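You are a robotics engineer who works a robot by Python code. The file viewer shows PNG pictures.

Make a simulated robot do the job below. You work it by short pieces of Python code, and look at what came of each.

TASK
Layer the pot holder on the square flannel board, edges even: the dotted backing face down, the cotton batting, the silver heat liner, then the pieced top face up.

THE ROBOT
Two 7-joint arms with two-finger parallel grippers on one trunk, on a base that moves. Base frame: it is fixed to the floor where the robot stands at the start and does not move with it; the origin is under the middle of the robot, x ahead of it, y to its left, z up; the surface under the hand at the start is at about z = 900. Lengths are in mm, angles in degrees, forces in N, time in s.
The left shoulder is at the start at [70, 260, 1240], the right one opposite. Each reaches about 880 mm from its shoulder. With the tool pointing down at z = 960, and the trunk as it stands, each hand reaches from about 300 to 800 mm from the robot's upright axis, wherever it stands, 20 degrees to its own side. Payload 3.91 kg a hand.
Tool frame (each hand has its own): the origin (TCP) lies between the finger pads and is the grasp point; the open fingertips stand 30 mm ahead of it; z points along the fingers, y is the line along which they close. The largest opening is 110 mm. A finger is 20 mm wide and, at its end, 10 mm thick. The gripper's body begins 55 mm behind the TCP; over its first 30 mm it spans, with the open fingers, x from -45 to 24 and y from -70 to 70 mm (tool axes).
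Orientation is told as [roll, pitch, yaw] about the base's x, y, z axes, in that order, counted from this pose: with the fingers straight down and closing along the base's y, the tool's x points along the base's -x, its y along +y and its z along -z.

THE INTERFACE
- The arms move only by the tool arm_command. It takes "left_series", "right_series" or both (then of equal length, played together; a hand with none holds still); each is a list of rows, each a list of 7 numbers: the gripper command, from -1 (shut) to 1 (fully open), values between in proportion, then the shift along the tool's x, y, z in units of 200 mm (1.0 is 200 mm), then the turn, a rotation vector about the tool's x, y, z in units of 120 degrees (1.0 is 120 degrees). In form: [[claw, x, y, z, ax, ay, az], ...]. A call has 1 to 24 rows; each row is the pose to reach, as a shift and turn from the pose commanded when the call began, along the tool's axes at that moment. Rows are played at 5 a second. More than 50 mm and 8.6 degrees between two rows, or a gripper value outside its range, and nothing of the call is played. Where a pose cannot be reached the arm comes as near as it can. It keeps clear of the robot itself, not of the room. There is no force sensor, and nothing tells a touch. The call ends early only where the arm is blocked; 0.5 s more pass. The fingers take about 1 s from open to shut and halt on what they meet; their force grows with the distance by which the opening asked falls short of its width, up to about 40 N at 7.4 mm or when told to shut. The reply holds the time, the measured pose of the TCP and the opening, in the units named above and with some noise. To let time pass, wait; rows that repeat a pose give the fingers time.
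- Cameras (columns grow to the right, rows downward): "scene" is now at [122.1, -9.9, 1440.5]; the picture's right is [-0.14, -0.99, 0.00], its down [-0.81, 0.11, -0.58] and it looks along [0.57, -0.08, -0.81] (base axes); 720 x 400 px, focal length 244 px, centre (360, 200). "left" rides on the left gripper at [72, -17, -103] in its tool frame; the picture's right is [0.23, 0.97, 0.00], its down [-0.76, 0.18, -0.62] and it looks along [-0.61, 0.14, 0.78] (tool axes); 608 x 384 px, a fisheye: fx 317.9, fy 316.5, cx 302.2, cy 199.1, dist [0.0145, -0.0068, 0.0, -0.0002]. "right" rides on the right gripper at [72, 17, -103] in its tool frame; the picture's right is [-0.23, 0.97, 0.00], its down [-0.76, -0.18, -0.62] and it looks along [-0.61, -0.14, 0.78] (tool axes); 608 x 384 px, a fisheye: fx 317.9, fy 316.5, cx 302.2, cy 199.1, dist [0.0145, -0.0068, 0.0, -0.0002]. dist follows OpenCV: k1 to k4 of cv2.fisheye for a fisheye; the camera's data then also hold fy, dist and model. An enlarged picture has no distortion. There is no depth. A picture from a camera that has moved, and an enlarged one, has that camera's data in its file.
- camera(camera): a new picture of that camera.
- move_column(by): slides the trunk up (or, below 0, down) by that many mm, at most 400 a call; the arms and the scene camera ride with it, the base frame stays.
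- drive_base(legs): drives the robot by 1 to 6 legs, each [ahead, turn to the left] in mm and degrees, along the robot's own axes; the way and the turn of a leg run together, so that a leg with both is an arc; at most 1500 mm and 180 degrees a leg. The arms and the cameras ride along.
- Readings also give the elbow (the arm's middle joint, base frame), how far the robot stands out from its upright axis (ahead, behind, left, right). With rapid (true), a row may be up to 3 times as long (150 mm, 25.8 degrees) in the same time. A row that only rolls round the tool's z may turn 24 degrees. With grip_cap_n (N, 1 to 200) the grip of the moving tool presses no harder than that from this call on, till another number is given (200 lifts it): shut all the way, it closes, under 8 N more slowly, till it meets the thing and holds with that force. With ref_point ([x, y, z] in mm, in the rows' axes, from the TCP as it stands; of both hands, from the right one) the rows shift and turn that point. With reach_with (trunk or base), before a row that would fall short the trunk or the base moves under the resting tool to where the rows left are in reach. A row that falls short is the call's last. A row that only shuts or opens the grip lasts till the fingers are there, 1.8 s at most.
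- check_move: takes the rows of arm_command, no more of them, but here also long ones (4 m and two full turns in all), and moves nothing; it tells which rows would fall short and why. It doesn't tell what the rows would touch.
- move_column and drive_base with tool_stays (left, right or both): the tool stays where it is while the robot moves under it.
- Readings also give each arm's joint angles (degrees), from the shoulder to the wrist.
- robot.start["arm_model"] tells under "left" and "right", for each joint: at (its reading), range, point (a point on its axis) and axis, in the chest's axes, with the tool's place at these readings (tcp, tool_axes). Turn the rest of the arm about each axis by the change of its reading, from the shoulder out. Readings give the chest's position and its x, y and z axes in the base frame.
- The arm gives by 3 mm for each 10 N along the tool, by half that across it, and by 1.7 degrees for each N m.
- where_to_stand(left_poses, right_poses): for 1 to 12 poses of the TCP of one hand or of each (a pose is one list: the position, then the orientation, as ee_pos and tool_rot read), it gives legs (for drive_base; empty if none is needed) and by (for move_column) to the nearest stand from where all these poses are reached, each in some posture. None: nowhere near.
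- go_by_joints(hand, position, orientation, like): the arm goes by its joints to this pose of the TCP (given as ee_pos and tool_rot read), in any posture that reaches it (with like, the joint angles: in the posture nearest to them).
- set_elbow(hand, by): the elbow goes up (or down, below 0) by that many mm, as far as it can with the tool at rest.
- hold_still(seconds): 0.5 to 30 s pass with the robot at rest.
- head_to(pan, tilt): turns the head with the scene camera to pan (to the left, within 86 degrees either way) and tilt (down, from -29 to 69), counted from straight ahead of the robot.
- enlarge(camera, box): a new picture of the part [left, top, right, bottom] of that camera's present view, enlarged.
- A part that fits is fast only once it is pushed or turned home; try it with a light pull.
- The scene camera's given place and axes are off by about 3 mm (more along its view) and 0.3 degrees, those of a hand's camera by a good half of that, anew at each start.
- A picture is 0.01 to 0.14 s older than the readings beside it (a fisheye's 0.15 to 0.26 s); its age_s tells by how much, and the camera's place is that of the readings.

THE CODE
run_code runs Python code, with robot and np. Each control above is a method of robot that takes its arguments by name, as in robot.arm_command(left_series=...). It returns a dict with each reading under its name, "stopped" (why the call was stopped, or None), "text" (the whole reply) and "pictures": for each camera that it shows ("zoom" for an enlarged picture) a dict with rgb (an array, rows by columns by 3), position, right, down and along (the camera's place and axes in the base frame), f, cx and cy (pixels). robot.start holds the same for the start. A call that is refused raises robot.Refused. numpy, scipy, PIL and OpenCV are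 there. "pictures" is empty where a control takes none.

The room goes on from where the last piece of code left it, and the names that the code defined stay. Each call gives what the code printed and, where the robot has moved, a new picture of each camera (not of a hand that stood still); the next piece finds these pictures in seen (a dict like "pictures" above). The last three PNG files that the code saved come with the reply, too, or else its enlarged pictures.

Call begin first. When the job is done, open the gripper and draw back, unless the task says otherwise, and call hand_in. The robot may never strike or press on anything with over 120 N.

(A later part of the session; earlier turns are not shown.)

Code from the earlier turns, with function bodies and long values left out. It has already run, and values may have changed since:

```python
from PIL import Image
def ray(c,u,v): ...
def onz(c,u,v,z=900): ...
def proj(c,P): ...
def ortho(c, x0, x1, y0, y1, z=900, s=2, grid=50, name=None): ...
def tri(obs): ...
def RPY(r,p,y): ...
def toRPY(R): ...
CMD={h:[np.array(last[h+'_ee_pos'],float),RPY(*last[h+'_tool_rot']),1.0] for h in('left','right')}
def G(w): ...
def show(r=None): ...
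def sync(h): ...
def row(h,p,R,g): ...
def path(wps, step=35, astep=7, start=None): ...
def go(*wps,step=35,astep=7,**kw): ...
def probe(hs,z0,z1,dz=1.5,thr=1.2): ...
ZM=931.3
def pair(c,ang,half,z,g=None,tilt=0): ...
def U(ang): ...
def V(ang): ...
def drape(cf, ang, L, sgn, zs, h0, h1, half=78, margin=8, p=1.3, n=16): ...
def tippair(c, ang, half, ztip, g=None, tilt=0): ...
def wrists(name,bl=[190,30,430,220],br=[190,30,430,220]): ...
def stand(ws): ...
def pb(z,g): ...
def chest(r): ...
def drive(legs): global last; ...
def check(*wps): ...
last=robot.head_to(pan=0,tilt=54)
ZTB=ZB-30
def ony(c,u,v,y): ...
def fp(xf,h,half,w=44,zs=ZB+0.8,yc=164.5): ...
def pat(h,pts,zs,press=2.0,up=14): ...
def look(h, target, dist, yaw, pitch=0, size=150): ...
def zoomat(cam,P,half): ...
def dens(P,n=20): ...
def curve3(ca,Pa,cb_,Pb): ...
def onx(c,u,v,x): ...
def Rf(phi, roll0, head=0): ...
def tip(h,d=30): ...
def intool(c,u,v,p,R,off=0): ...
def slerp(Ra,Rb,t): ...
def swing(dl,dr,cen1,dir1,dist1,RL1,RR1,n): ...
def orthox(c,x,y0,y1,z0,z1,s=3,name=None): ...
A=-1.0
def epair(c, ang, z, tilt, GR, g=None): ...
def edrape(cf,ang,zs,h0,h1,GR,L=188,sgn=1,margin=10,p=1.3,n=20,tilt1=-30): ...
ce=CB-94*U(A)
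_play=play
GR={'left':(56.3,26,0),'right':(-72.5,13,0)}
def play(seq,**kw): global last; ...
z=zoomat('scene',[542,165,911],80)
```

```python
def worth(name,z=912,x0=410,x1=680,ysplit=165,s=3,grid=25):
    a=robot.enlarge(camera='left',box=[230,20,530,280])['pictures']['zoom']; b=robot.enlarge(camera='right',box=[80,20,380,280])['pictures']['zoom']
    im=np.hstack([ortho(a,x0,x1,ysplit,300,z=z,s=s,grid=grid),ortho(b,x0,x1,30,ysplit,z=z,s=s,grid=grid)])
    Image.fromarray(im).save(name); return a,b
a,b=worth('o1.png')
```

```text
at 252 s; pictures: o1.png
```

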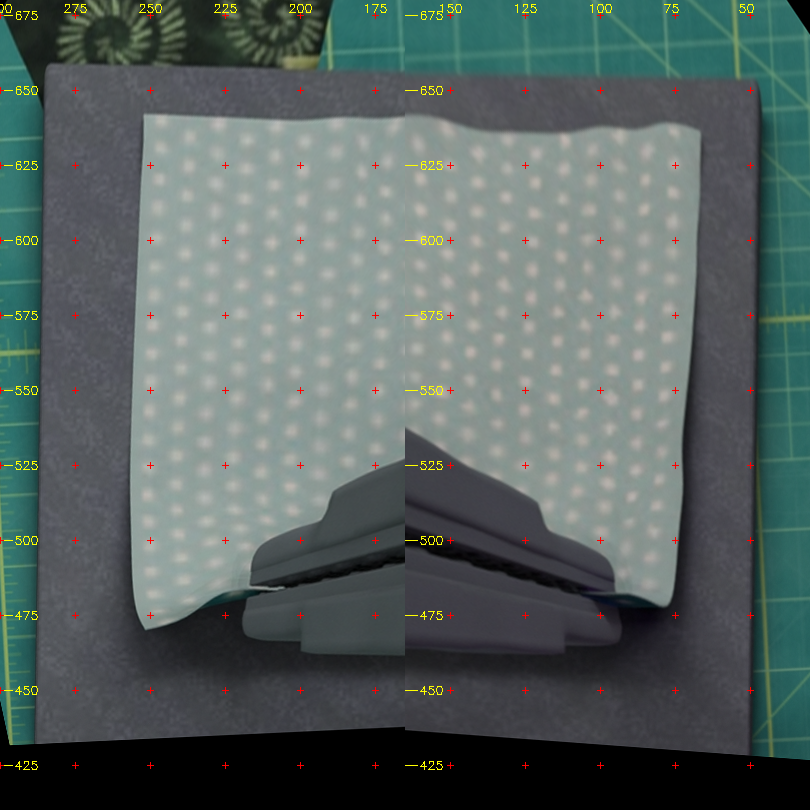

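```python
u=U(A)
go({**epair(ce+8*u+[0,2],A,ZTB+29,-20,GR),'n':4},{**epair(ce+4*u+[0,2],A,ZTB+24,-20,GR),'n':3},{'n':1})
show()
go({**epair(ce-8*u+[0,2],A,ZTB+29,-20,GR,g=30),'n':6},{'n':2})
wrists('o2.png')
go({**epair(ce-25*u+[0,2],A,ZTB+75,-15,GR),'n':5})
go({'left':dict(p=[480,330,1050],r=[0,0,-90]),'right':dict(p=[500,-30,1050],r=[0,0,90])},{'n':2})
z=zoomat('scene',[542,165,911],70); ortho(z,400,700,10,310,z=911.8,s=3,name='o1.png'); Image.fromarray(z['rgb']).save('o3.png')
```

```text
left pos [443.8, 226.0, 958.9] rot [19.8, 0.1, -91.0] w 1.5 | cmd [444.6 225.  959.4] [ 20.   0. -91.] | q [109.0, 13.1, -122.5, 131.0, -59.1, -22.7, 96.2]
right pos [447.4, 95.5, 946.3] rot [-19.9, 0.0, 89.0] w 1.7 | cmd [446.8  96.2 947.2] [-20.   0.  89.] | q [109.0, -14.1, -118.8, 118.5, -68.4, -10.1, 145.4]
t 253.6 stopped None
at 259 s; pictures: scene, right, left, o2.png, o1.png, o3.png
```

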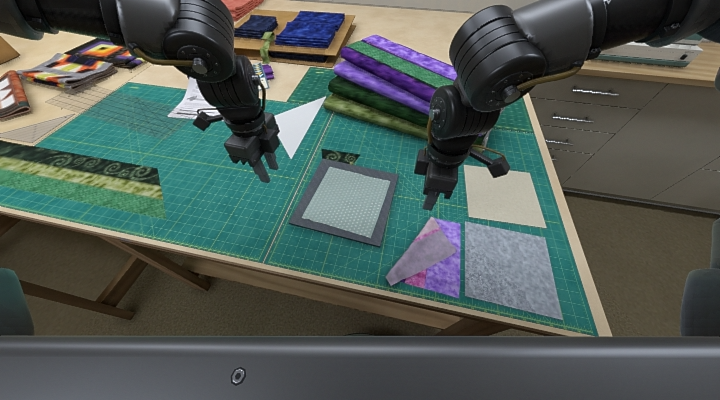

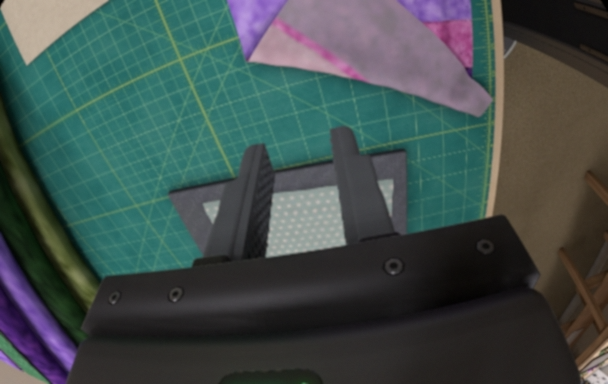

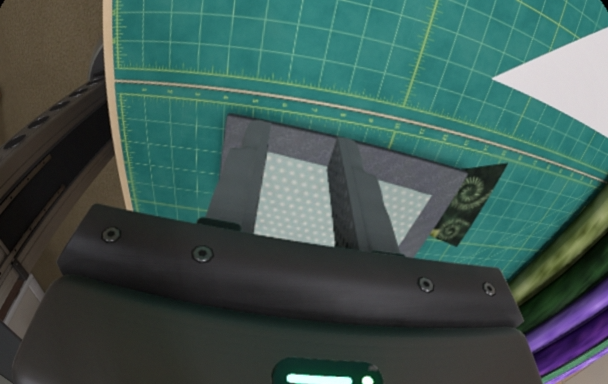

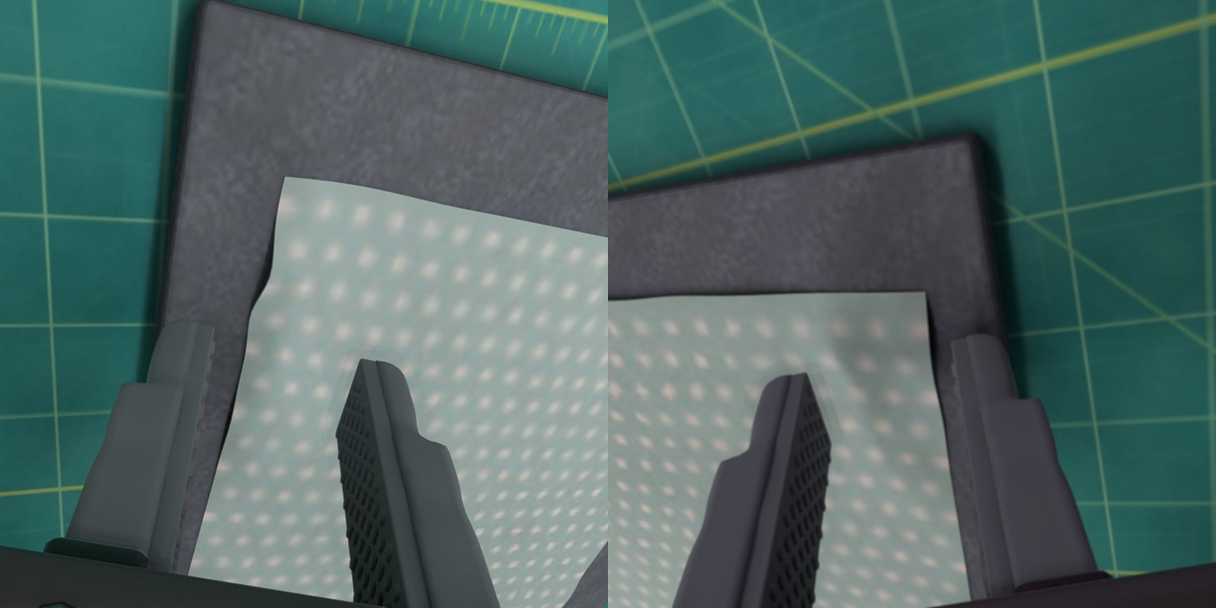

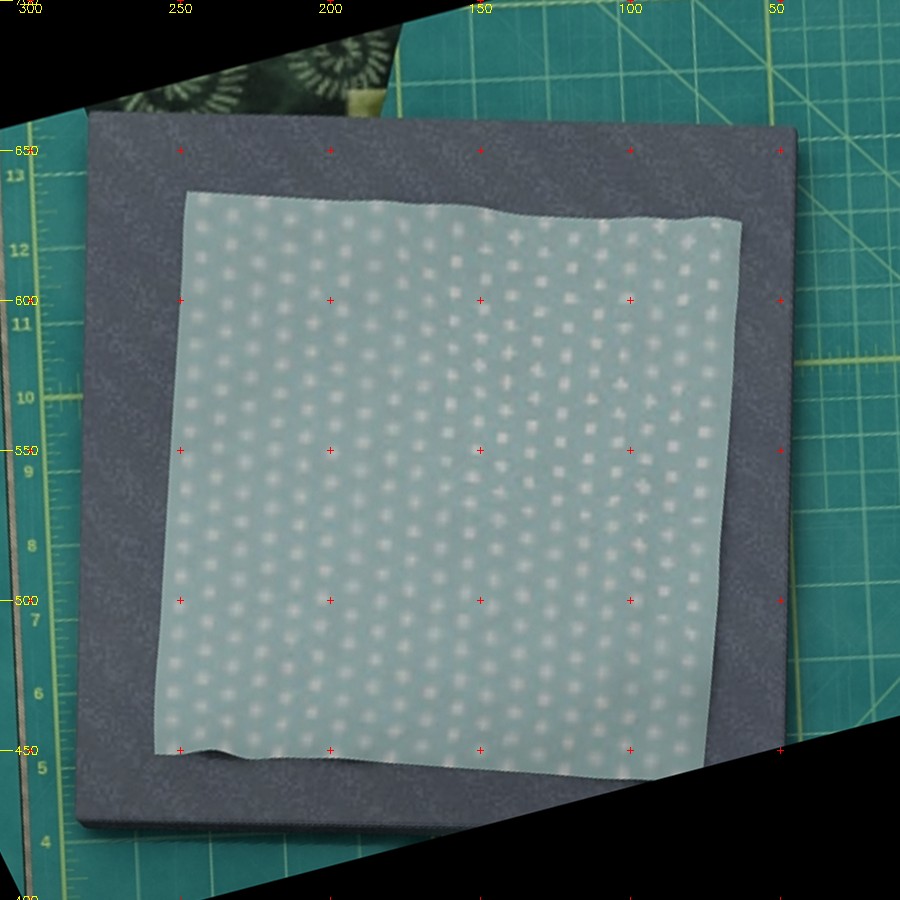

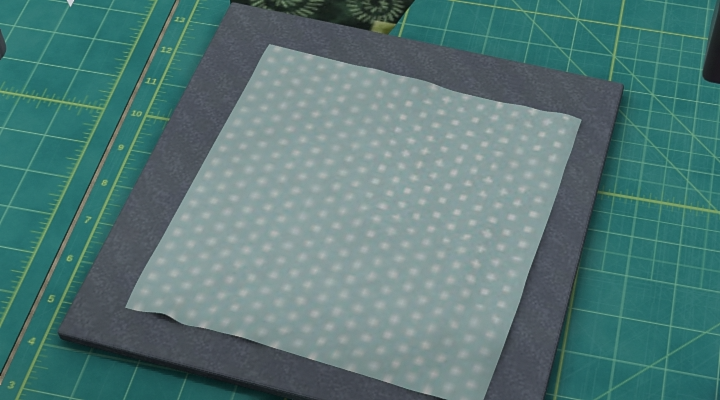

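```python
zback=zoomat('scene',[542,165,911],85)
go({'left':dict(p=[450,330,1100]),'right':dict(p=[560,-130,1100])})
drive([[0,-20]])
go({'right':dict(p=[450,-50,1060],r=[0,0,90],g=G(110))},{'n':3})
show()
t1=zoomat('right',[450,-40,910],140); Image.fromarray(t1['rgb']).save('o1.png')
go({'right':dict(p=[450,-290,1080])},{'left':dict(p=[450,-20,1050],r=[0,0,-90],g=G(110))},{'n':3})
t2=zoomat('left',[440,-30,910],140); Image.fromarray(t2['rgb']).save('o2.png')
go({'left':dict(p=[450,220,1080])},{'n':2})
t3=zoomat('scene',[440,-40,905],85); ortho(t3,300,580,-170,110,z=903,s=3,name='o3.png')
```

```text
None [54.4, 2.0, -5.6] [51.5, -0.3, 1240.5] -5.491666480397728
left pos [540.2, 169.4, 1100.5] rot [0.0, 0.1, -110.5] w 30.6 | cmd [ 541.   170.1 1100. ] [   0.     0.  -110.4] | q [128.0, 28.1, -121.9, 117.2, -64.1, 24.0, 70.1]
right pos [447.3, -50.0, 1059.4] rot [0.0, 0.1, 89.8] w 110.1 | cmd [ 450.  -50. 1060.] [ 0.  0. 90.] | q [117.9, 0.8, -106.5, 115.6, -63.6, 18.4, 109.7]
t 265.2 stopped None
at 272 s; pictures: scene, right, left, o1.png, o2.png, o3.png
```

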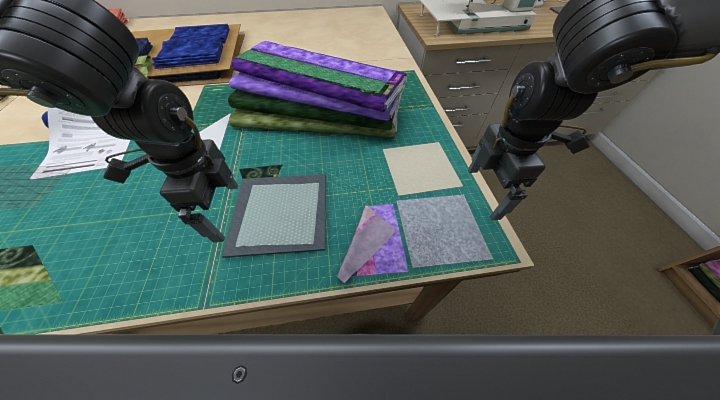

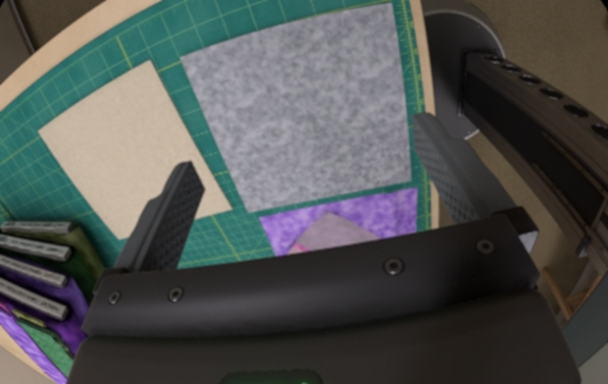

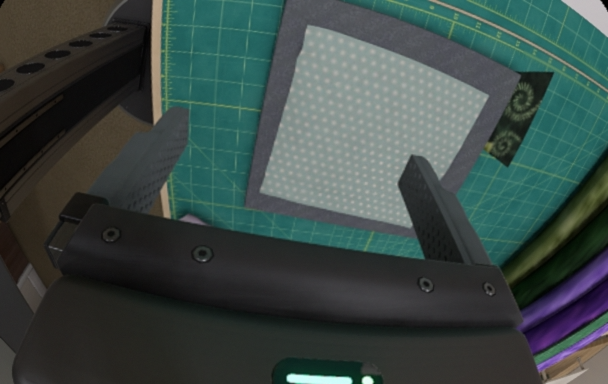

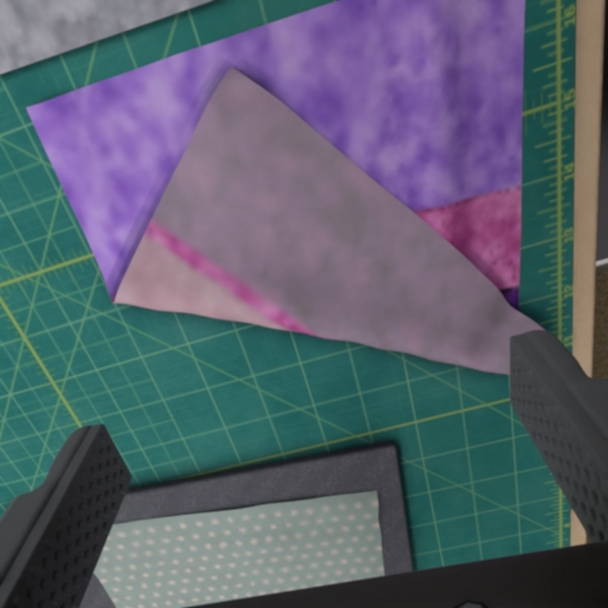

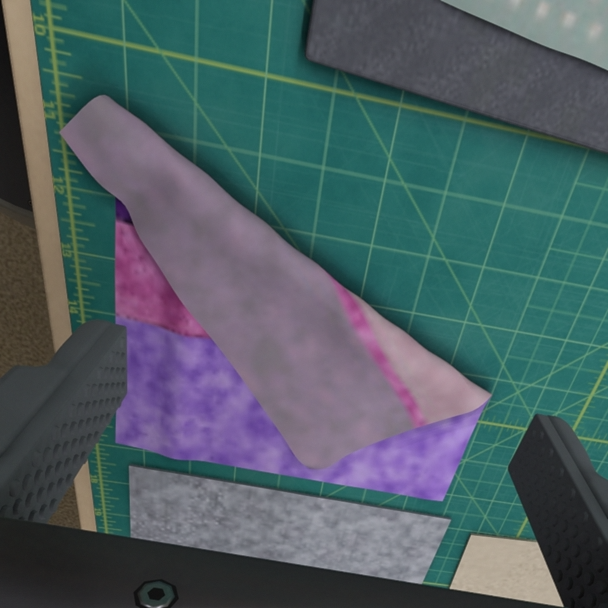

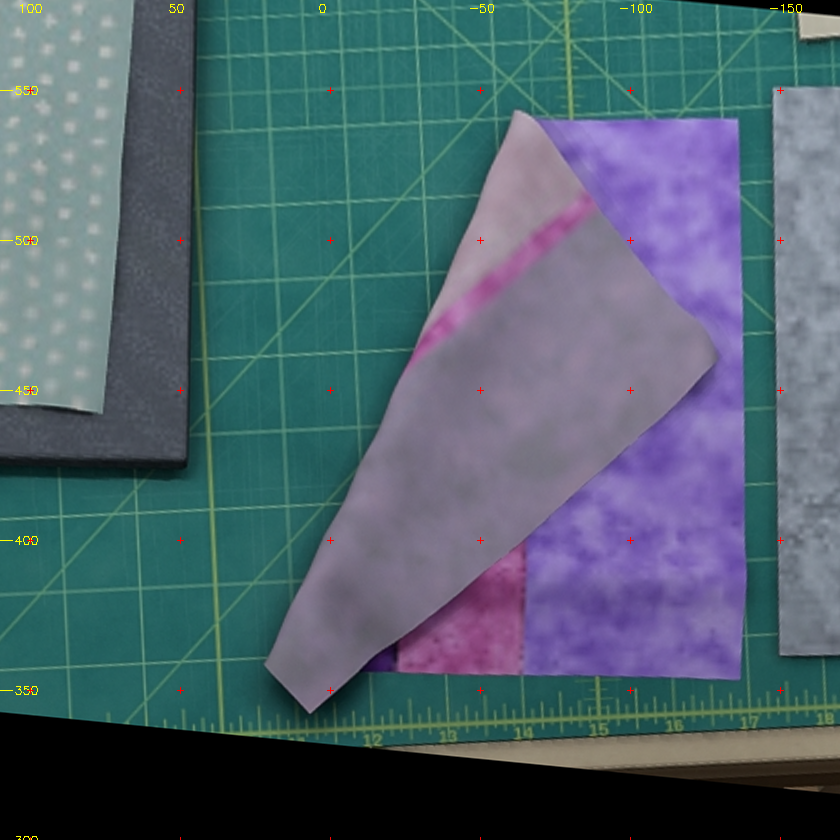

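```python
CMD['right'][0]+=np.array([-1.5,0,0])
nrm=np.array([0.423,0.906]); p0=np.array([461.,-108])
go({'right':dict(p=[*p0,975],r=[0,0,65],g=-1)},{'n':3},{'right':dict(p=[*p0,942]),'n':4})
lg=probe(['right'],939,929,thr=1.8); print(lg)
zc=last['right_ee_pos'][2]
go({'right':dict(p=[*(p0+35*nrm),CMD['right'][0][2]+0.5]),'n':8},{'n':2})
show()
t3=zoomat('scene',[440,-40,905],85); Image.fromarray(t3['rgb']).save('o1.png')
```

```text
{'right': [(939, 936.4, -2.6), (937.5, 934.7, -2.8), (936.0, 932.9, -3.1), (934.5, 932.7, -1.8), (933.0, 932.6, -0.4)]}
left pos [448.1, 221.8, 1080.4] rot [0.0, 0.0, -90.1] w 109.9 | cmd [ 450.  220. 1080.] [  0.   0. -90.] | q [129.5, 39.6, -118.1, 139.9, -66.4, 18.1, 102.1]
right pos [475.9, -78.9, 933.8] rot [0.0, 0.5, 65.0] w 0.0 | cmd [475.8 -76.3 933.5] [ 0.  0. 65.] | q [102.4, 1.8, -115.7, 109.0, -62.7, 4.1, 124.8]
t 279.9 stopped None
at 280 s; pictures: scene, right, o1.png
```

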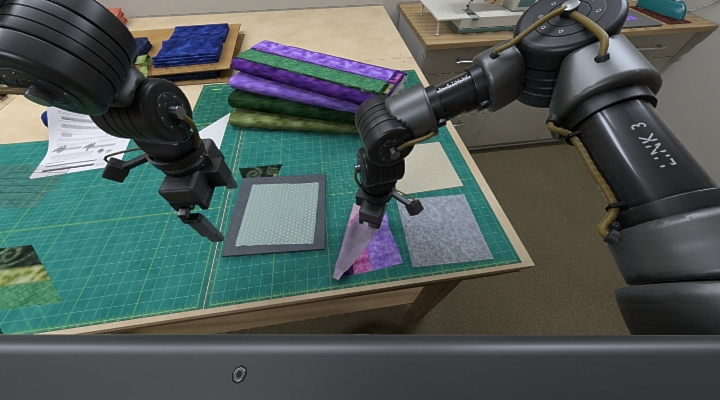

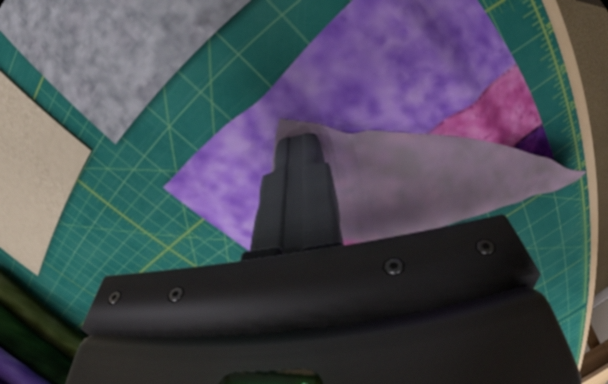

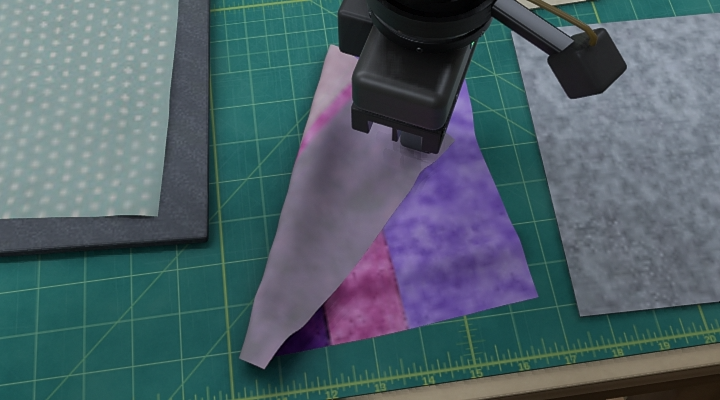

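```python
def trim(hs=('left','right'),k=1.0):
    # in free air: wiggle up/down to average out sticking, then re-zero the tracked command
    es={h:[] for h in hs}
    for d in ([4,4,6],[-4,-4,-6]):
        d=np.array(d,float)
        go({**{h:dict(d=d) for h in hs},'n':1},{'n':1})
        for h in hs: es[h].append(np.array(last[h+'_ee_pos'])-CMD[h][0])
    for h in hs:
        e=np.mean(es[h],0); CMD[h][0]=CMD[h][0]+k*e; print('trim',h,e)
go({'right':dict(d=[0,0,40]),'n':3},{'right':dict(p=[450,-290,1060],r=[0,0,90])})
trim()
t3=zoomat('scene',[440,-40,905],85); ortho(t3,300,580,-170,110,z=903,s=3,name='o3.png')
```

```text
trim left [-1.3  1.2  1.9]
trim right [-1.6 -1.3 -1.1]
at 284 s; pictures: scene, right, o3.png
```

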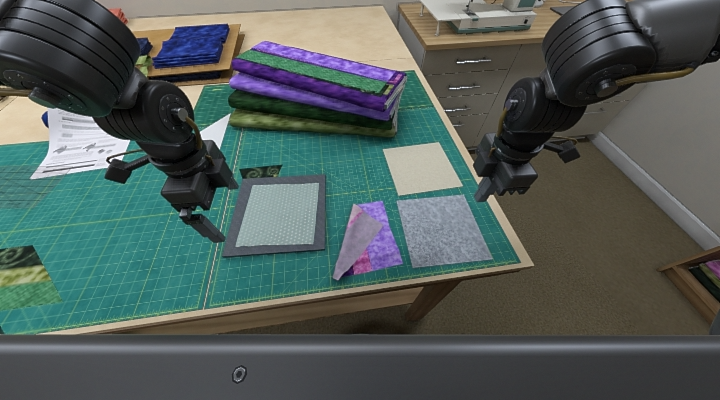

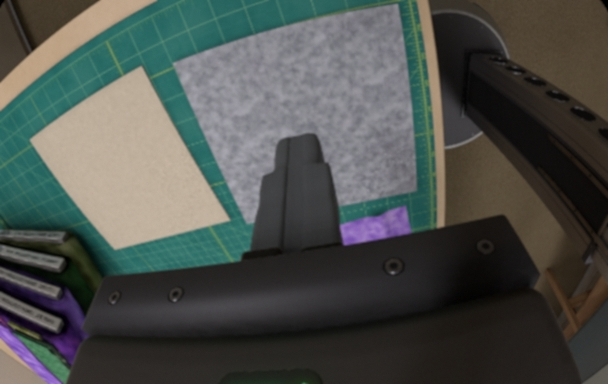

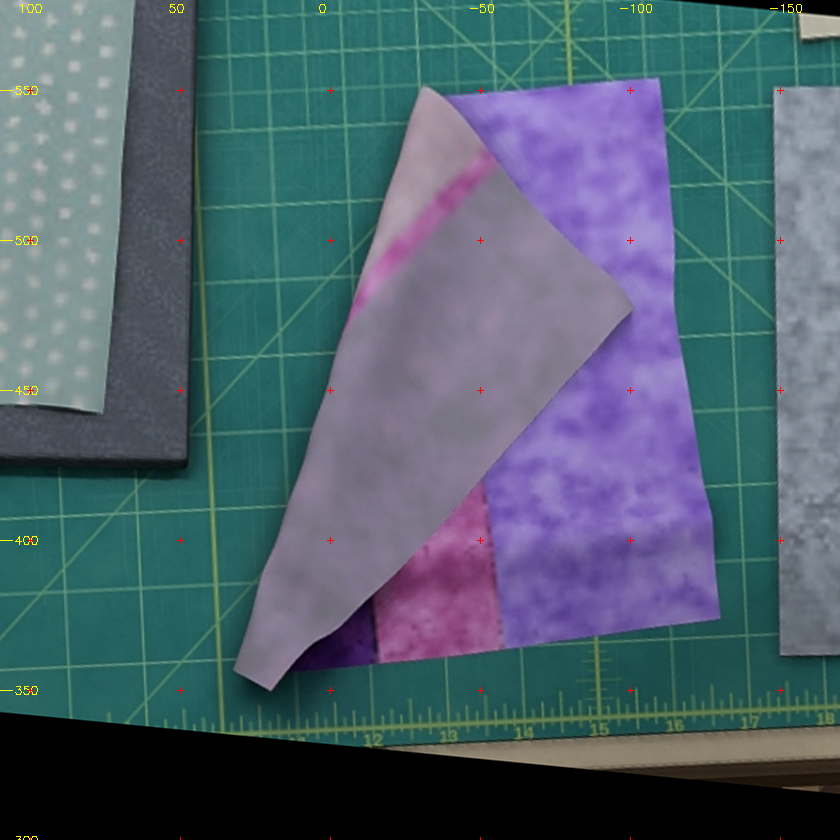

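```python
go({'right':dict(p=[400,-450,1120])})
zt=zoomat('scene',[580,-150,905],150); ortho(zt,290,930,-440,120,z=902,s=1.6,name='o1.png')
```

```text
at 286 s; pictures: scene, right, o1.png
```

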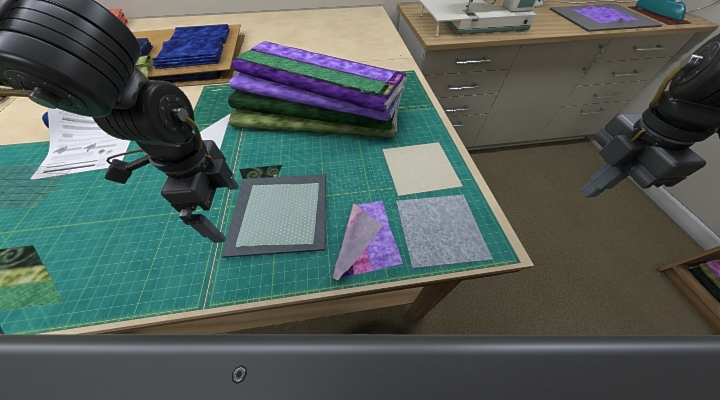

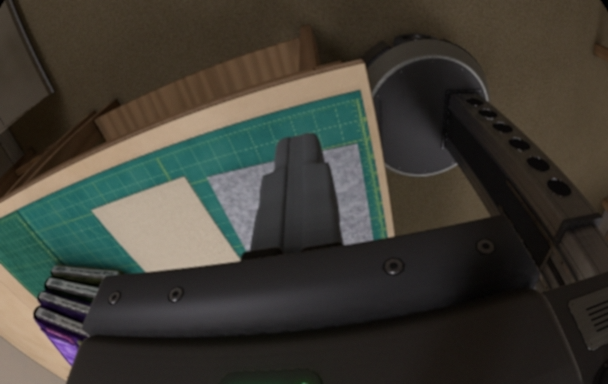

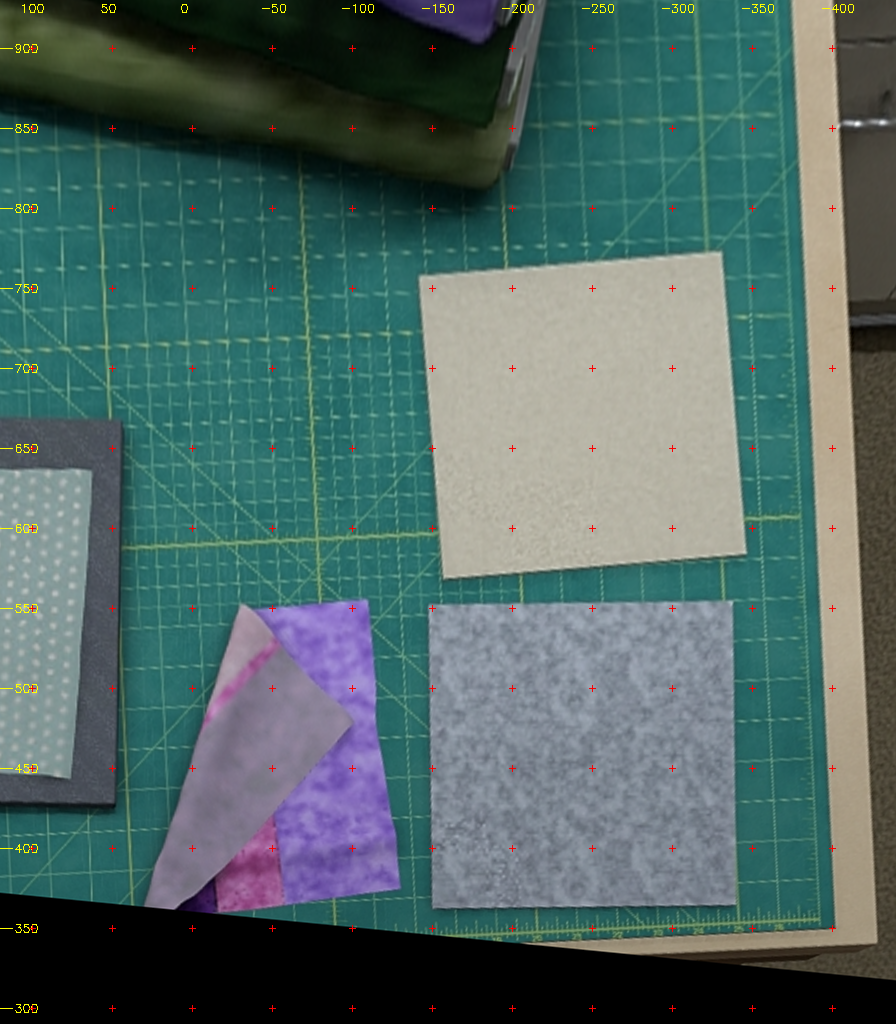

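```python
def slide(h,p0,p1,yaw0,yaw1,w,zs=ZM+1,press=1.5,speed=12):
    go({h:dict(p=[*p0,zs+60],r=[0,0,yaw0],g=G(w) if w>0 else -1)},{'n':2},{h:dict(p=[*p0,zs+12]),'n':3},{'n':1})
    e=last[h+'_ee_pos'][2]-CMD[h][0][2]
    go({h:dict(p=[*p0,zs-press-e*0.6]),'n':4},{'n':2})
    print('down',last[h+'_ee_pos'],CMD[h][0],'free err',round(e,1))
    go({h:dict(p=[*p1,CMD[h][0][2]],r=[0,0,yaw1]),'step':speed},{'n':2})
    print('end',last[h+'_ee_pos'],last[h+'_tool_rot'])
    go({h:dict(d=[0,0,12]),'n':2},{h:dict(d=[0,0,48]),'n':2})
go({'right':dict(p=[480,-200,1060])})
slide('right',[513,-87],[720,-92],90,90,0)
go({'right':dict(p=[560,-330,1080])})
zt=zoomat('scene',[580,-150,905],150); ortho(zt,290,860,-440,120,z=902,s=1.5,name='o1.png')
```

```text
down [516.3, -86.5, 932.6] [513.  -87.  930.5] free err 0.5
SHORT ['right'] ['right hand out of reach, approached as far as the arm can: row 18 (row 18: joint 3 at its end (1 is at the shoulder); short by 9.0 mm and 0.0 degrees)']
left pos [447.7, 221.0, 1081.0] rot [0.0, 0.0, -90.1] w 109.9 | cmd [ 448.7  221.2 1081.9] [  0.   0. -90.] | q [128.6, 39.4, -118.2, 139.9, -66.4, 17.1, 102.1]
right pos [711.9, -92.8, 933.2] rot [0.0, -0.1, 89.5] w 0.0 | cmd [720.  -92.  930.5] [ 0.  0. 90.] | q [92.4, -19.7, -146.2, 27.7, -56.9, 49.5, 56.7]
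t 296.7 stopped None
Traceback (most recent call last):
  File "code62", line 11, in <module>
    slide('right',[513,-87],[720,-92],90,90,0)
    ~~~~~^^^^^^^^^^^^^^^^^^^^^^^^^^^^^^^^^^^^^
  File "code62", line 7, in slide
    go({h:dict(p=[*p1,CMD[h][0][2]],r=[0,0,yaw1]),'step':speed},{'n':2})
    ~~^^^^^^^^^^^^^^^^^^^^^^^^^^^^^^^^^^^^^^^^^^^^^^^^^^^^^^^^^^^^^^^^^^
  File "code4", line 52, in go
    def go(*wps,step=35,astep=7,**kw): return play(path(wps,step,astep),**kw)
                                              ~~~~^^^^^^^^^^^^^^^^^^^^^^^^^^^
  File "code55", line 11, in play
    raise RuntimeError('short')
RuntimeError: short
at 297 s; pictures: scene, right
```

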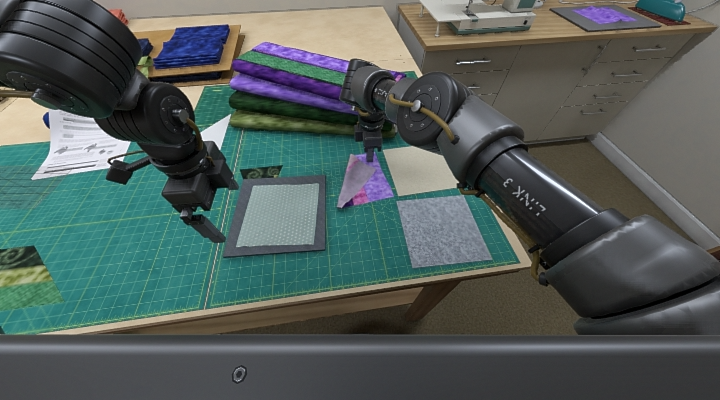

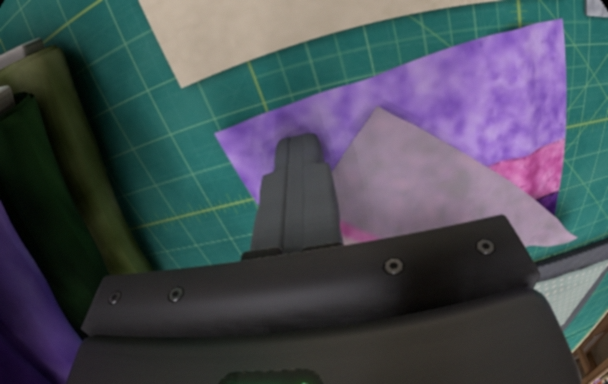

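```python
go({'right':dict(d=[0,0,15]),'n':2},{'right':dict(d=[-20,0,40]),'n':3},{'right':dict(p=[500,-300,1060],r=[0,0,90],g=G(100))})
trim(['right'])
zt=zoomat('scene',[580,-150,905],150); ortho(zt,290,860,-440,120,z=902,s=1.3,name='o1.png')
```

```text
trim right [ 2.3 -0.6 -1.9]
at 302 s; pictures: scene, right, o1.png
```

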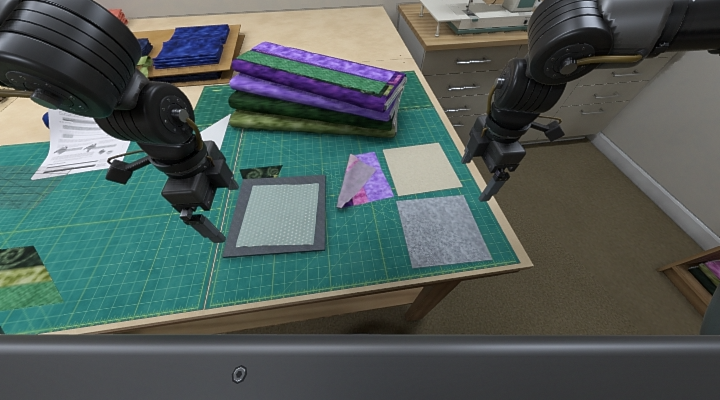

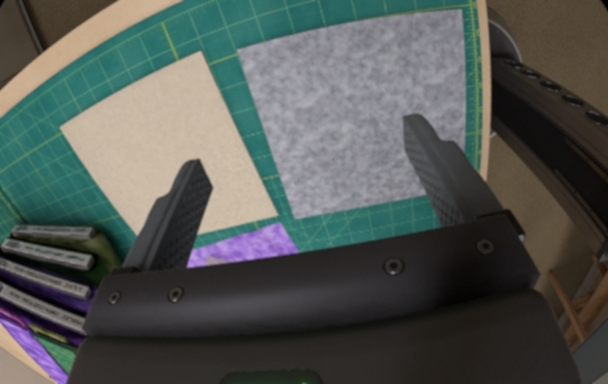

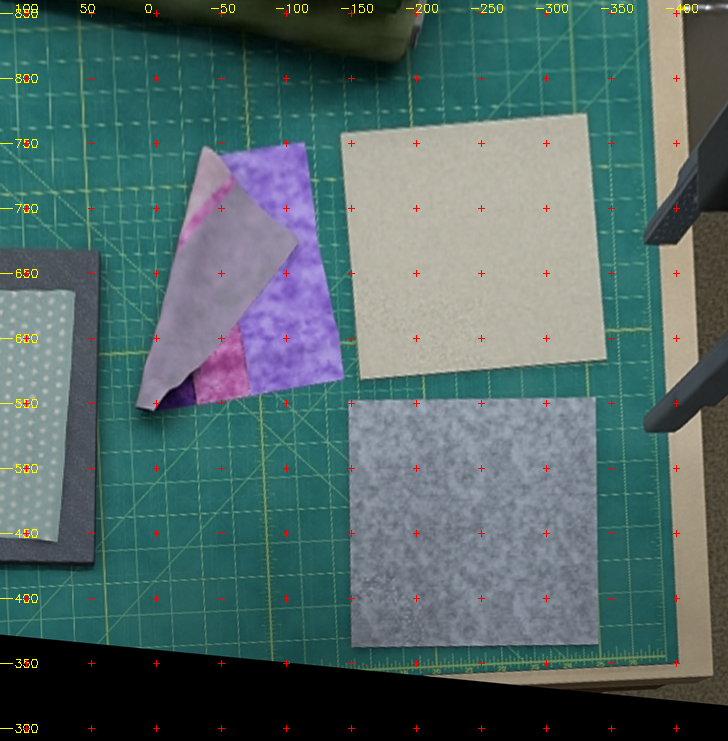

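```python
slide('right',[458,-178],[434,2],90,92,100,zs=ZM+1.5)
go({'right':dict(p=[450,-300,1060],r=[0,0,90])},{'right':dict(p=[560,-420,1080],r=[0,0,180])})
zt=zoomat('scene',[500,-150,905],150); ortho(zt,290,860,-440,120,z=902,s=1.3,name='o1.png')
```

```text
down [457.6, -178.8, 934.1] [ 458.  -178.   932.7] free err -2.4
end [431.9, 0.5, 935.3] [-0.1, 0.5, 92.2]
at 315 s; pictures: scene, right, o1.png
```

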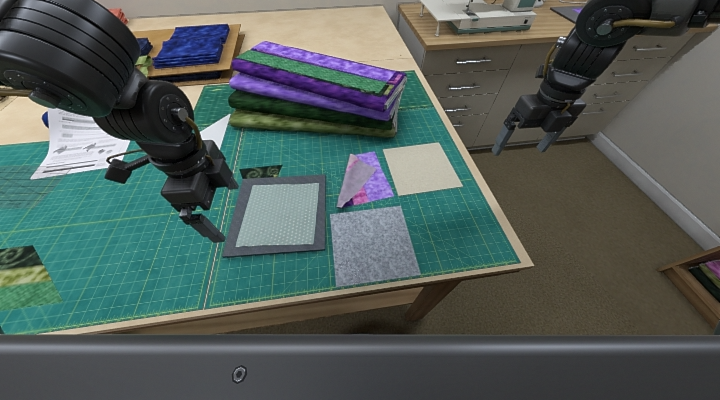

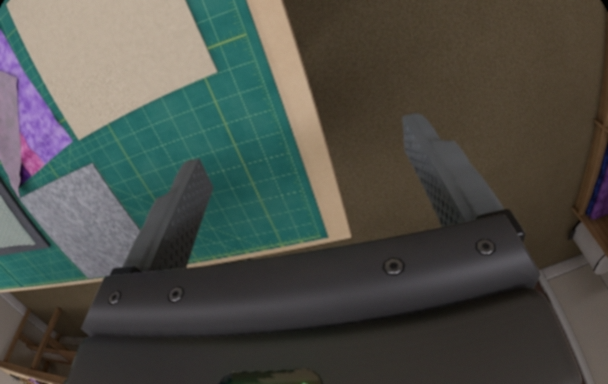

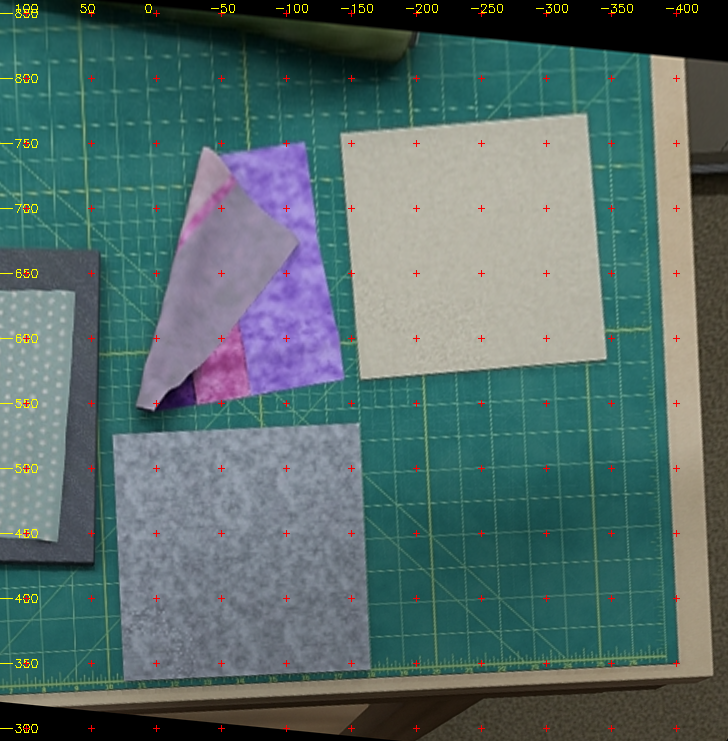

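```python
print(check({'right':dict(p=[634,-246,990],r=[0,0,184.7])},{'right':dict(p=[634,-246,932])},{'right':dict(p=[610,-278,932],r=[0,0,182.2])},{'right':dict(p=[480,-280,932])},{'right':dict(p=[360,-280,932])},{'right':dict(p=[360,-280,990])}))
print(stand([tippair([327,-281],2.2,76,895,tilt=-90),tippair([280,-281],2.2,76,895,tilt=-90),pair([400,-281],2.2,76,1150,tilt=-45)]))
print(stand([tippair([318,-70],2.2,76,895,tilt=-90),tippair([270,-70],2.2,76,895,tilt=-90),pair([400,-70],2.2,76,1150,tilt=-45)]))
```

```text
right hand would fall short: row 6 (row 6: joint 3, 4 at its end (1 is at the shoulder); short by 39.0 mm and 0.0 degrees; the last pose is in reach with the trunk moved by 50.0 mm; with reach_with the robot looks for a place from which the rows are in reach)
legs: [[0.0, 56.3], [-270.4, 0.0], [0.0, -56.3]] by: 0.0
legs: [[-150.0, 0.0]] by: 0.0
at 315 s; pictures: scene
```

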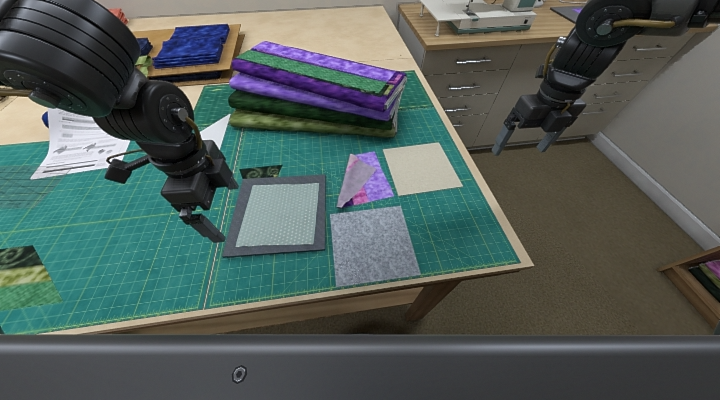

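```python
drive([[-50,0]])
trim()
h='right'
go({h:dict(p=[634,-246,990],r=[0,0,184.7],g=G(100))},{'n':2},{h:dict(p=[634,-246,946]),'n':3})
lg=probe(['right'],942,929,thr=1.8); print(lg)
zc=CMD[h][0][2]
go({h:dict(p=[612,-278,zc],r=[0,0,182.2]),'step':8},{h:dict(p=[362,-280,zc]),'step':12},{'n':2})
show()
go({h:dict(d=[0,0,12]),'n':2},{h:dict(d=[30,0,40]),'n':3},{h:dict(p=[420,-470,1050])})
zt=zoomat('scene',[400,-270,905],90); ortho(zt,270,540,-440,-130,z=903.5,s=2.5,name='o1.png')
```

```text
None [1.9, 6.3, -5.5] [4.4, 4.4, 1241.5] -5.520181803335608
trim left [-2.6  0.4 -0.9]
trim right [-2.2  1.7  0. ]
{'right': [(942, 941.1, -0.9), (940.5, 940.1, -0.4), (939.0, 938.7, -0.3), (937.5, 937.6, 0.1), (936.0, 936.2, 0.2), (934.5, 935.0, 0.5), (933.0, 934.7, 1.7)]}
left pos [400.4, 225.0, 1080.7] rot [0.0, -0.2, -90.1] w 109.9 | cmd [ 399.8  224.9 1081. ] [  0.   0. -90.] | q [128.2, 39.4, -118.0, 139.9, -66.5, 16.9, 102.2]
right pos [363.1, -281.6, 933.8] rot [0.0, 0.3, -177.8] w 100.3 | cmd [ 362. -280.  933.] [   0.     0.  -177.8] | q [103.2, 35.9, -121.7, 132.9, -65.0, -8.1, -5.5]
t 331.4 stopped None
at 334 s; pictures: scene, right, left, o1.png
```

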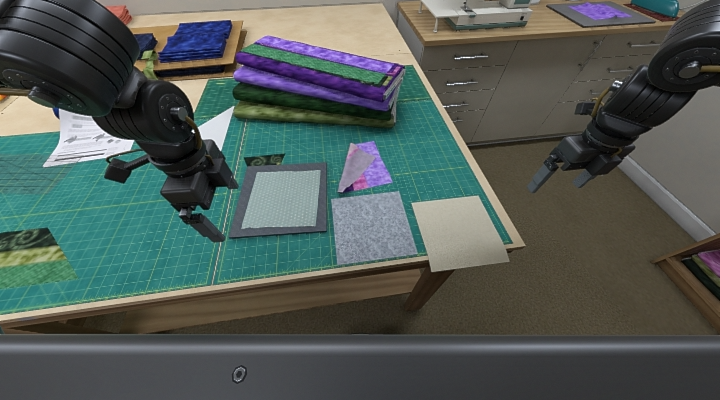

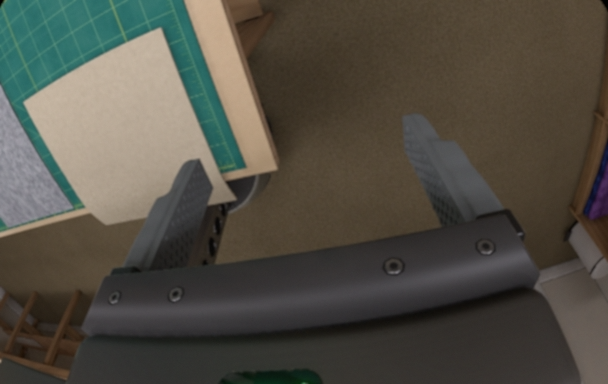

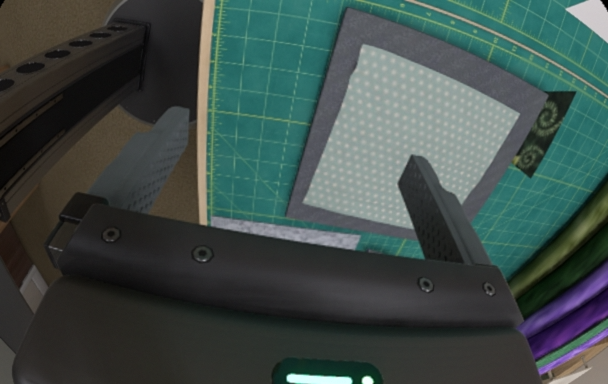

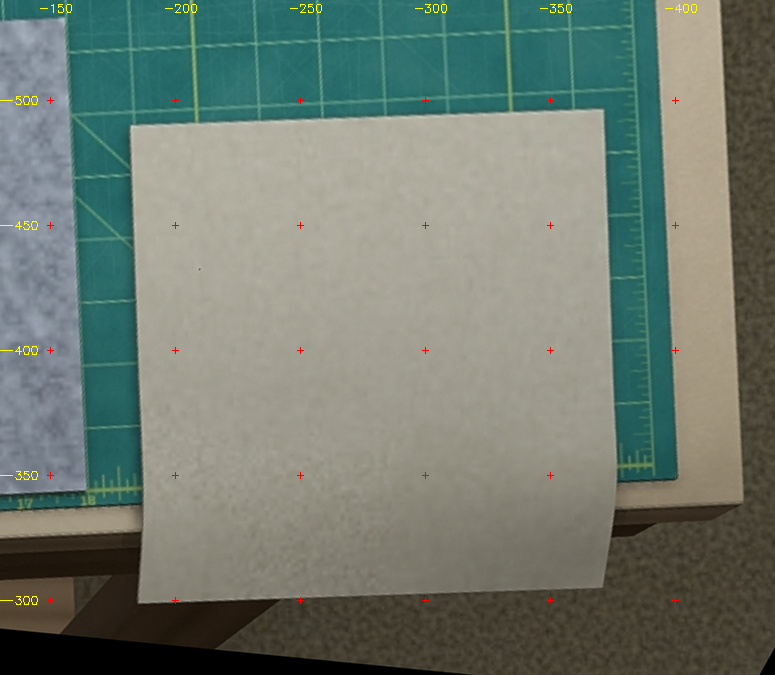

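```python
c=seen['right']
for q in ((560,275),(80,310),(580,215),(300,245)): print(q,onz(c,*q,0))
last=robot.head_to(pan=-85,tilt=50); f1=robot.camera(camera='scene')['pictures']['scene']
last=robot.head_to(pan=85,tilt=50); f2=robot.camera(camera='scene')['pictures']['scene']
last=robot.head_to(pan=0,tilt=54)
go({'right':dict(p=[330,-560,1150],r=[0,20,180])},{'n':2})
c=robot.camera(camera='right')['pictures']['right']
ims=[ortho(k,-1200,500,-1200,1200,z=0,s=.3,grid=200) for k in (f1,f2,c)]
ims[0][:,:360]=ims[1][:,:360]
Image.fromarray(np.vstack([ims[0],ims[2]])).save('o1.png')
```

```text
(560, 275) [-1573.9 -2220.9     0. ]
(80, 310) [-1289.5  1891.1     0. ]
(580, 215) [ -878.9 -2084.7     0. ]
(300, 245) [-708.  -241.1    0. ]
SHORT ['right'] ['right hand out of reach, approached as far as the arm can: row 4 (row 4: joint 3, 5 at its end (1 is at the shoulder); short by 8.0 mm and 1.0 degrees)']
left pos [400.5, 224.6, 1080.9] rot [0.0, -0.2, -90.1] w 109.9 | cmd [ 399.8  224.9 1081. ] [  0.   0. -90.] | q [128.8, 39.5, -117.8, 139.8, -66.6, 17.7, 102.2]
right pos [353.0, -536.9, 1125.9] rot [0.1, 15.0, -179.1] w 100.3 | cmd [ 330. -560. 1150.] [  0.  20. 180.] | q [163.4, 75.3, -145.8, 121.5, -83.9, 12.7, -55.9]
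t 342.5 stopped None
Traceback (most recent call last):
  File "code67", line 7, in <module>
    go({'right':dict(p=[330,-560,1150],r=[0,20,180])},{'n':2})
    ~~^^^^^^^^^^^^^^^^^^^^^^^^^^^^^^^^^^^^^^^^^^^^^^^^^^^^^^^^
  File "code4", line 52, in go
    def go(*wps,step=35,astep=7,**kw): return play(path(wps,step,astep),**kw)
                                              ~~~~^^^^^^^^^^^^^^^^^^^^^^^^^^^
  File "code55", line 11, in play
    raise RuntimeError('short')
RuntimeError: short
at 343 s; pictures: scene, right
```

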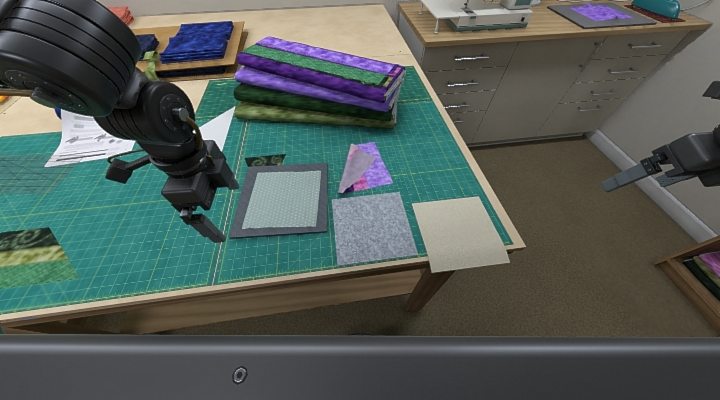

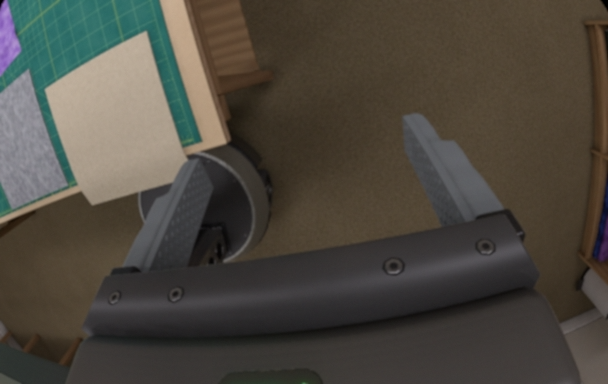

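```python
go({'right':dict(p=[470,-330,1120],r=[0,0,150])},{'right':dict(p=[460,-220,1120],r=[0,0,85],g=G(50)),'left':dict(p=[490,130,1120],r=[0,0,-95],g=G(50))})
def goto(x,y,hd,back=False):
    p,a=chest(last); a=np.degrees(a); d=np.array([x,y])-p[:2]; L=float(np.linalg.norm(d)); b=np.degrees(np.arctan2(d[1],d[0]))
    if back: b+=180; L=-L
    wrap=lambda t:float((t+180)%360-180)
    legs=[[0,wrap(b-a)],[L,0],[0,wrap(hd-b)]]; print(legs); drive(legs)
goto(-230,-220,0,back=True)
trim(); show()
AB=2.0; eb=np.array([305.,-283])
print(check(tippair([270,-283],AB,90,1050,tilt=-45),tippair([250,-283],AB,90,980,tilt=-85),tippair([270,-283],AB,76,895,tilt=-85),tippair([327,-283],AB,76,895,tilt=-85),tippair([327,-283],AB,76,960,tilt=-85),tippair([380,-283],AB,76,1130,tilt=-60),tippair([330,-283],AB,76,1140,tilt=0)))
```

```text
[[0, 49.55510681079059], [-323.2643654967247, 0], [0, -44.03492500745497]]
None [-224.1, -225.0, 1.1] [-224.5, -221.9, 1239.9] 0.7506068327629815
trim left [ 0.7  1.4 -0.9]
trim right [ 2.3 -0.6 -1.5]
left pos [247.2, -42.7, 1119.1] rot [0.1, 0.0, -89.1] w 50.0 | cmd [ 247.1  -42.7 1119.2] [  0.    0.  -88.7] | q [126.7, 23.2, -115.4, 113.8, -67.5, 26.6, 88.5]
right pos [257.6, -395.5, 1118.4] rot [-0.2, 0.1, 91.0] w 50.1 | cmd [ 257.2 -395.9 1118.5] [ 0.   0.  91.3] | q [125.1, 24.5, -113.5, 112.9, -70.4, 25.9, 86.1]
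t 354.6 stopped None
left hand would fall short: row 2, 3, 4, 5, 6 (row 2: the arm would meet the robot's body; short by 84.0 mm and 36.0 degrees; another posture of the arm reaches the last pose; with reach_with the robot looks for a place from which the rows are in reach)
right hand would fall short: row 2, 3, 4, 5, 6 (row 2: joint 4 at its end (1 is at the shoulder); short by 89.0 mm and 38.0 degrees; another posture of the arm reaches the last pose; with reach_with the robot looks for a place from which the rows are in reach)
at 355 s; pictures: scene, right, left
```

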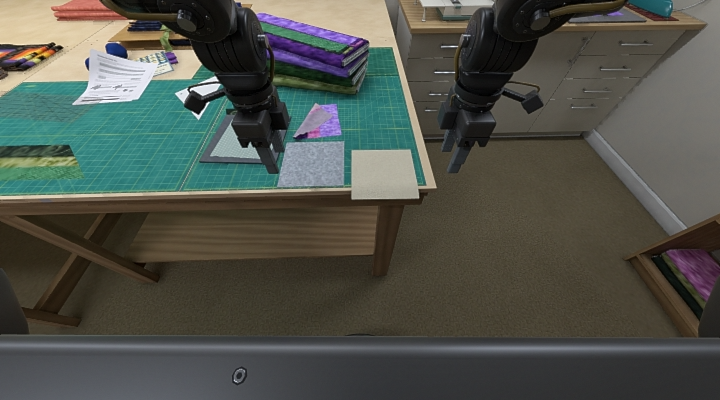

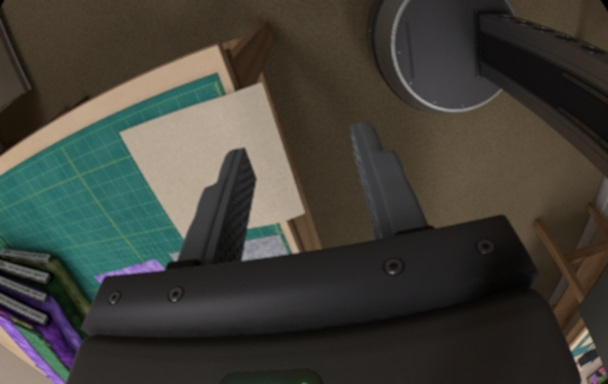

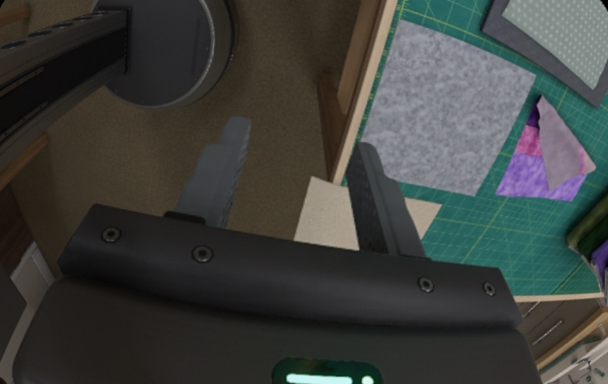

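```python
drive([[-160,0]])
trim()
for t in (-85,-75):
  print(check(tippair([200,-283],AB,90,1050,tilt=-45),tippair([250,-283],AB,90,980,tilt=t),tippair([270,-283],AB,76,895,tilt=t),tippair([327,-283],AB,76,895,tilt=t),tippair([327,-283],AB,76,960,tilt=t),tippair([330,-283],AB,76,1130,tilt=-60),tippair([200,-283],AB,76,1140,tilt=0)))
```

```text
None [-383.4, -222.6, 0.8] [-385.6, -224.2, 1241.2] 0.836542593445414
trim left [3.9 0.6 0.4]
trim right [2.7 1.3 1.3]
left hand would fall short: row 2, 3, 4 (row 2: the arm would meet the other arm; short by 57.0 mm and 23.0 degrees; another posture of the arm reaches the last pose; with reach_with the robot looks for a place from which the rows are in reach)
right hand would fall short: row 2, 3, 4, 5 (row 2: joint 3, 5 at its end (1 is at the shoulder); short by 38.0 mm and 16.0 degrees; another posture of the arm reaches the last pose; with reach_with the robot looks for a place from which the rows are in reach)
left hand would fall short: row 2, 3 (row 2: the arm would meet the other arm; short by 35.0 mm and 12.0 degrees; another posture of the arm reaches the last pose; with reach_with the robot looks for a place from which the rows are in reach)
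right hand would fall short: row 2, 3, 4, 5 (row 2: joint 3, 5 at its end (1 is at the shoulder); short by 11.0 mm and 4.0 degrees; another posture of the arm reaches the last pose; with reach_with the robot looks for a place from which the rows are in reach)
at 358 s; pictures: scene, right, left
```

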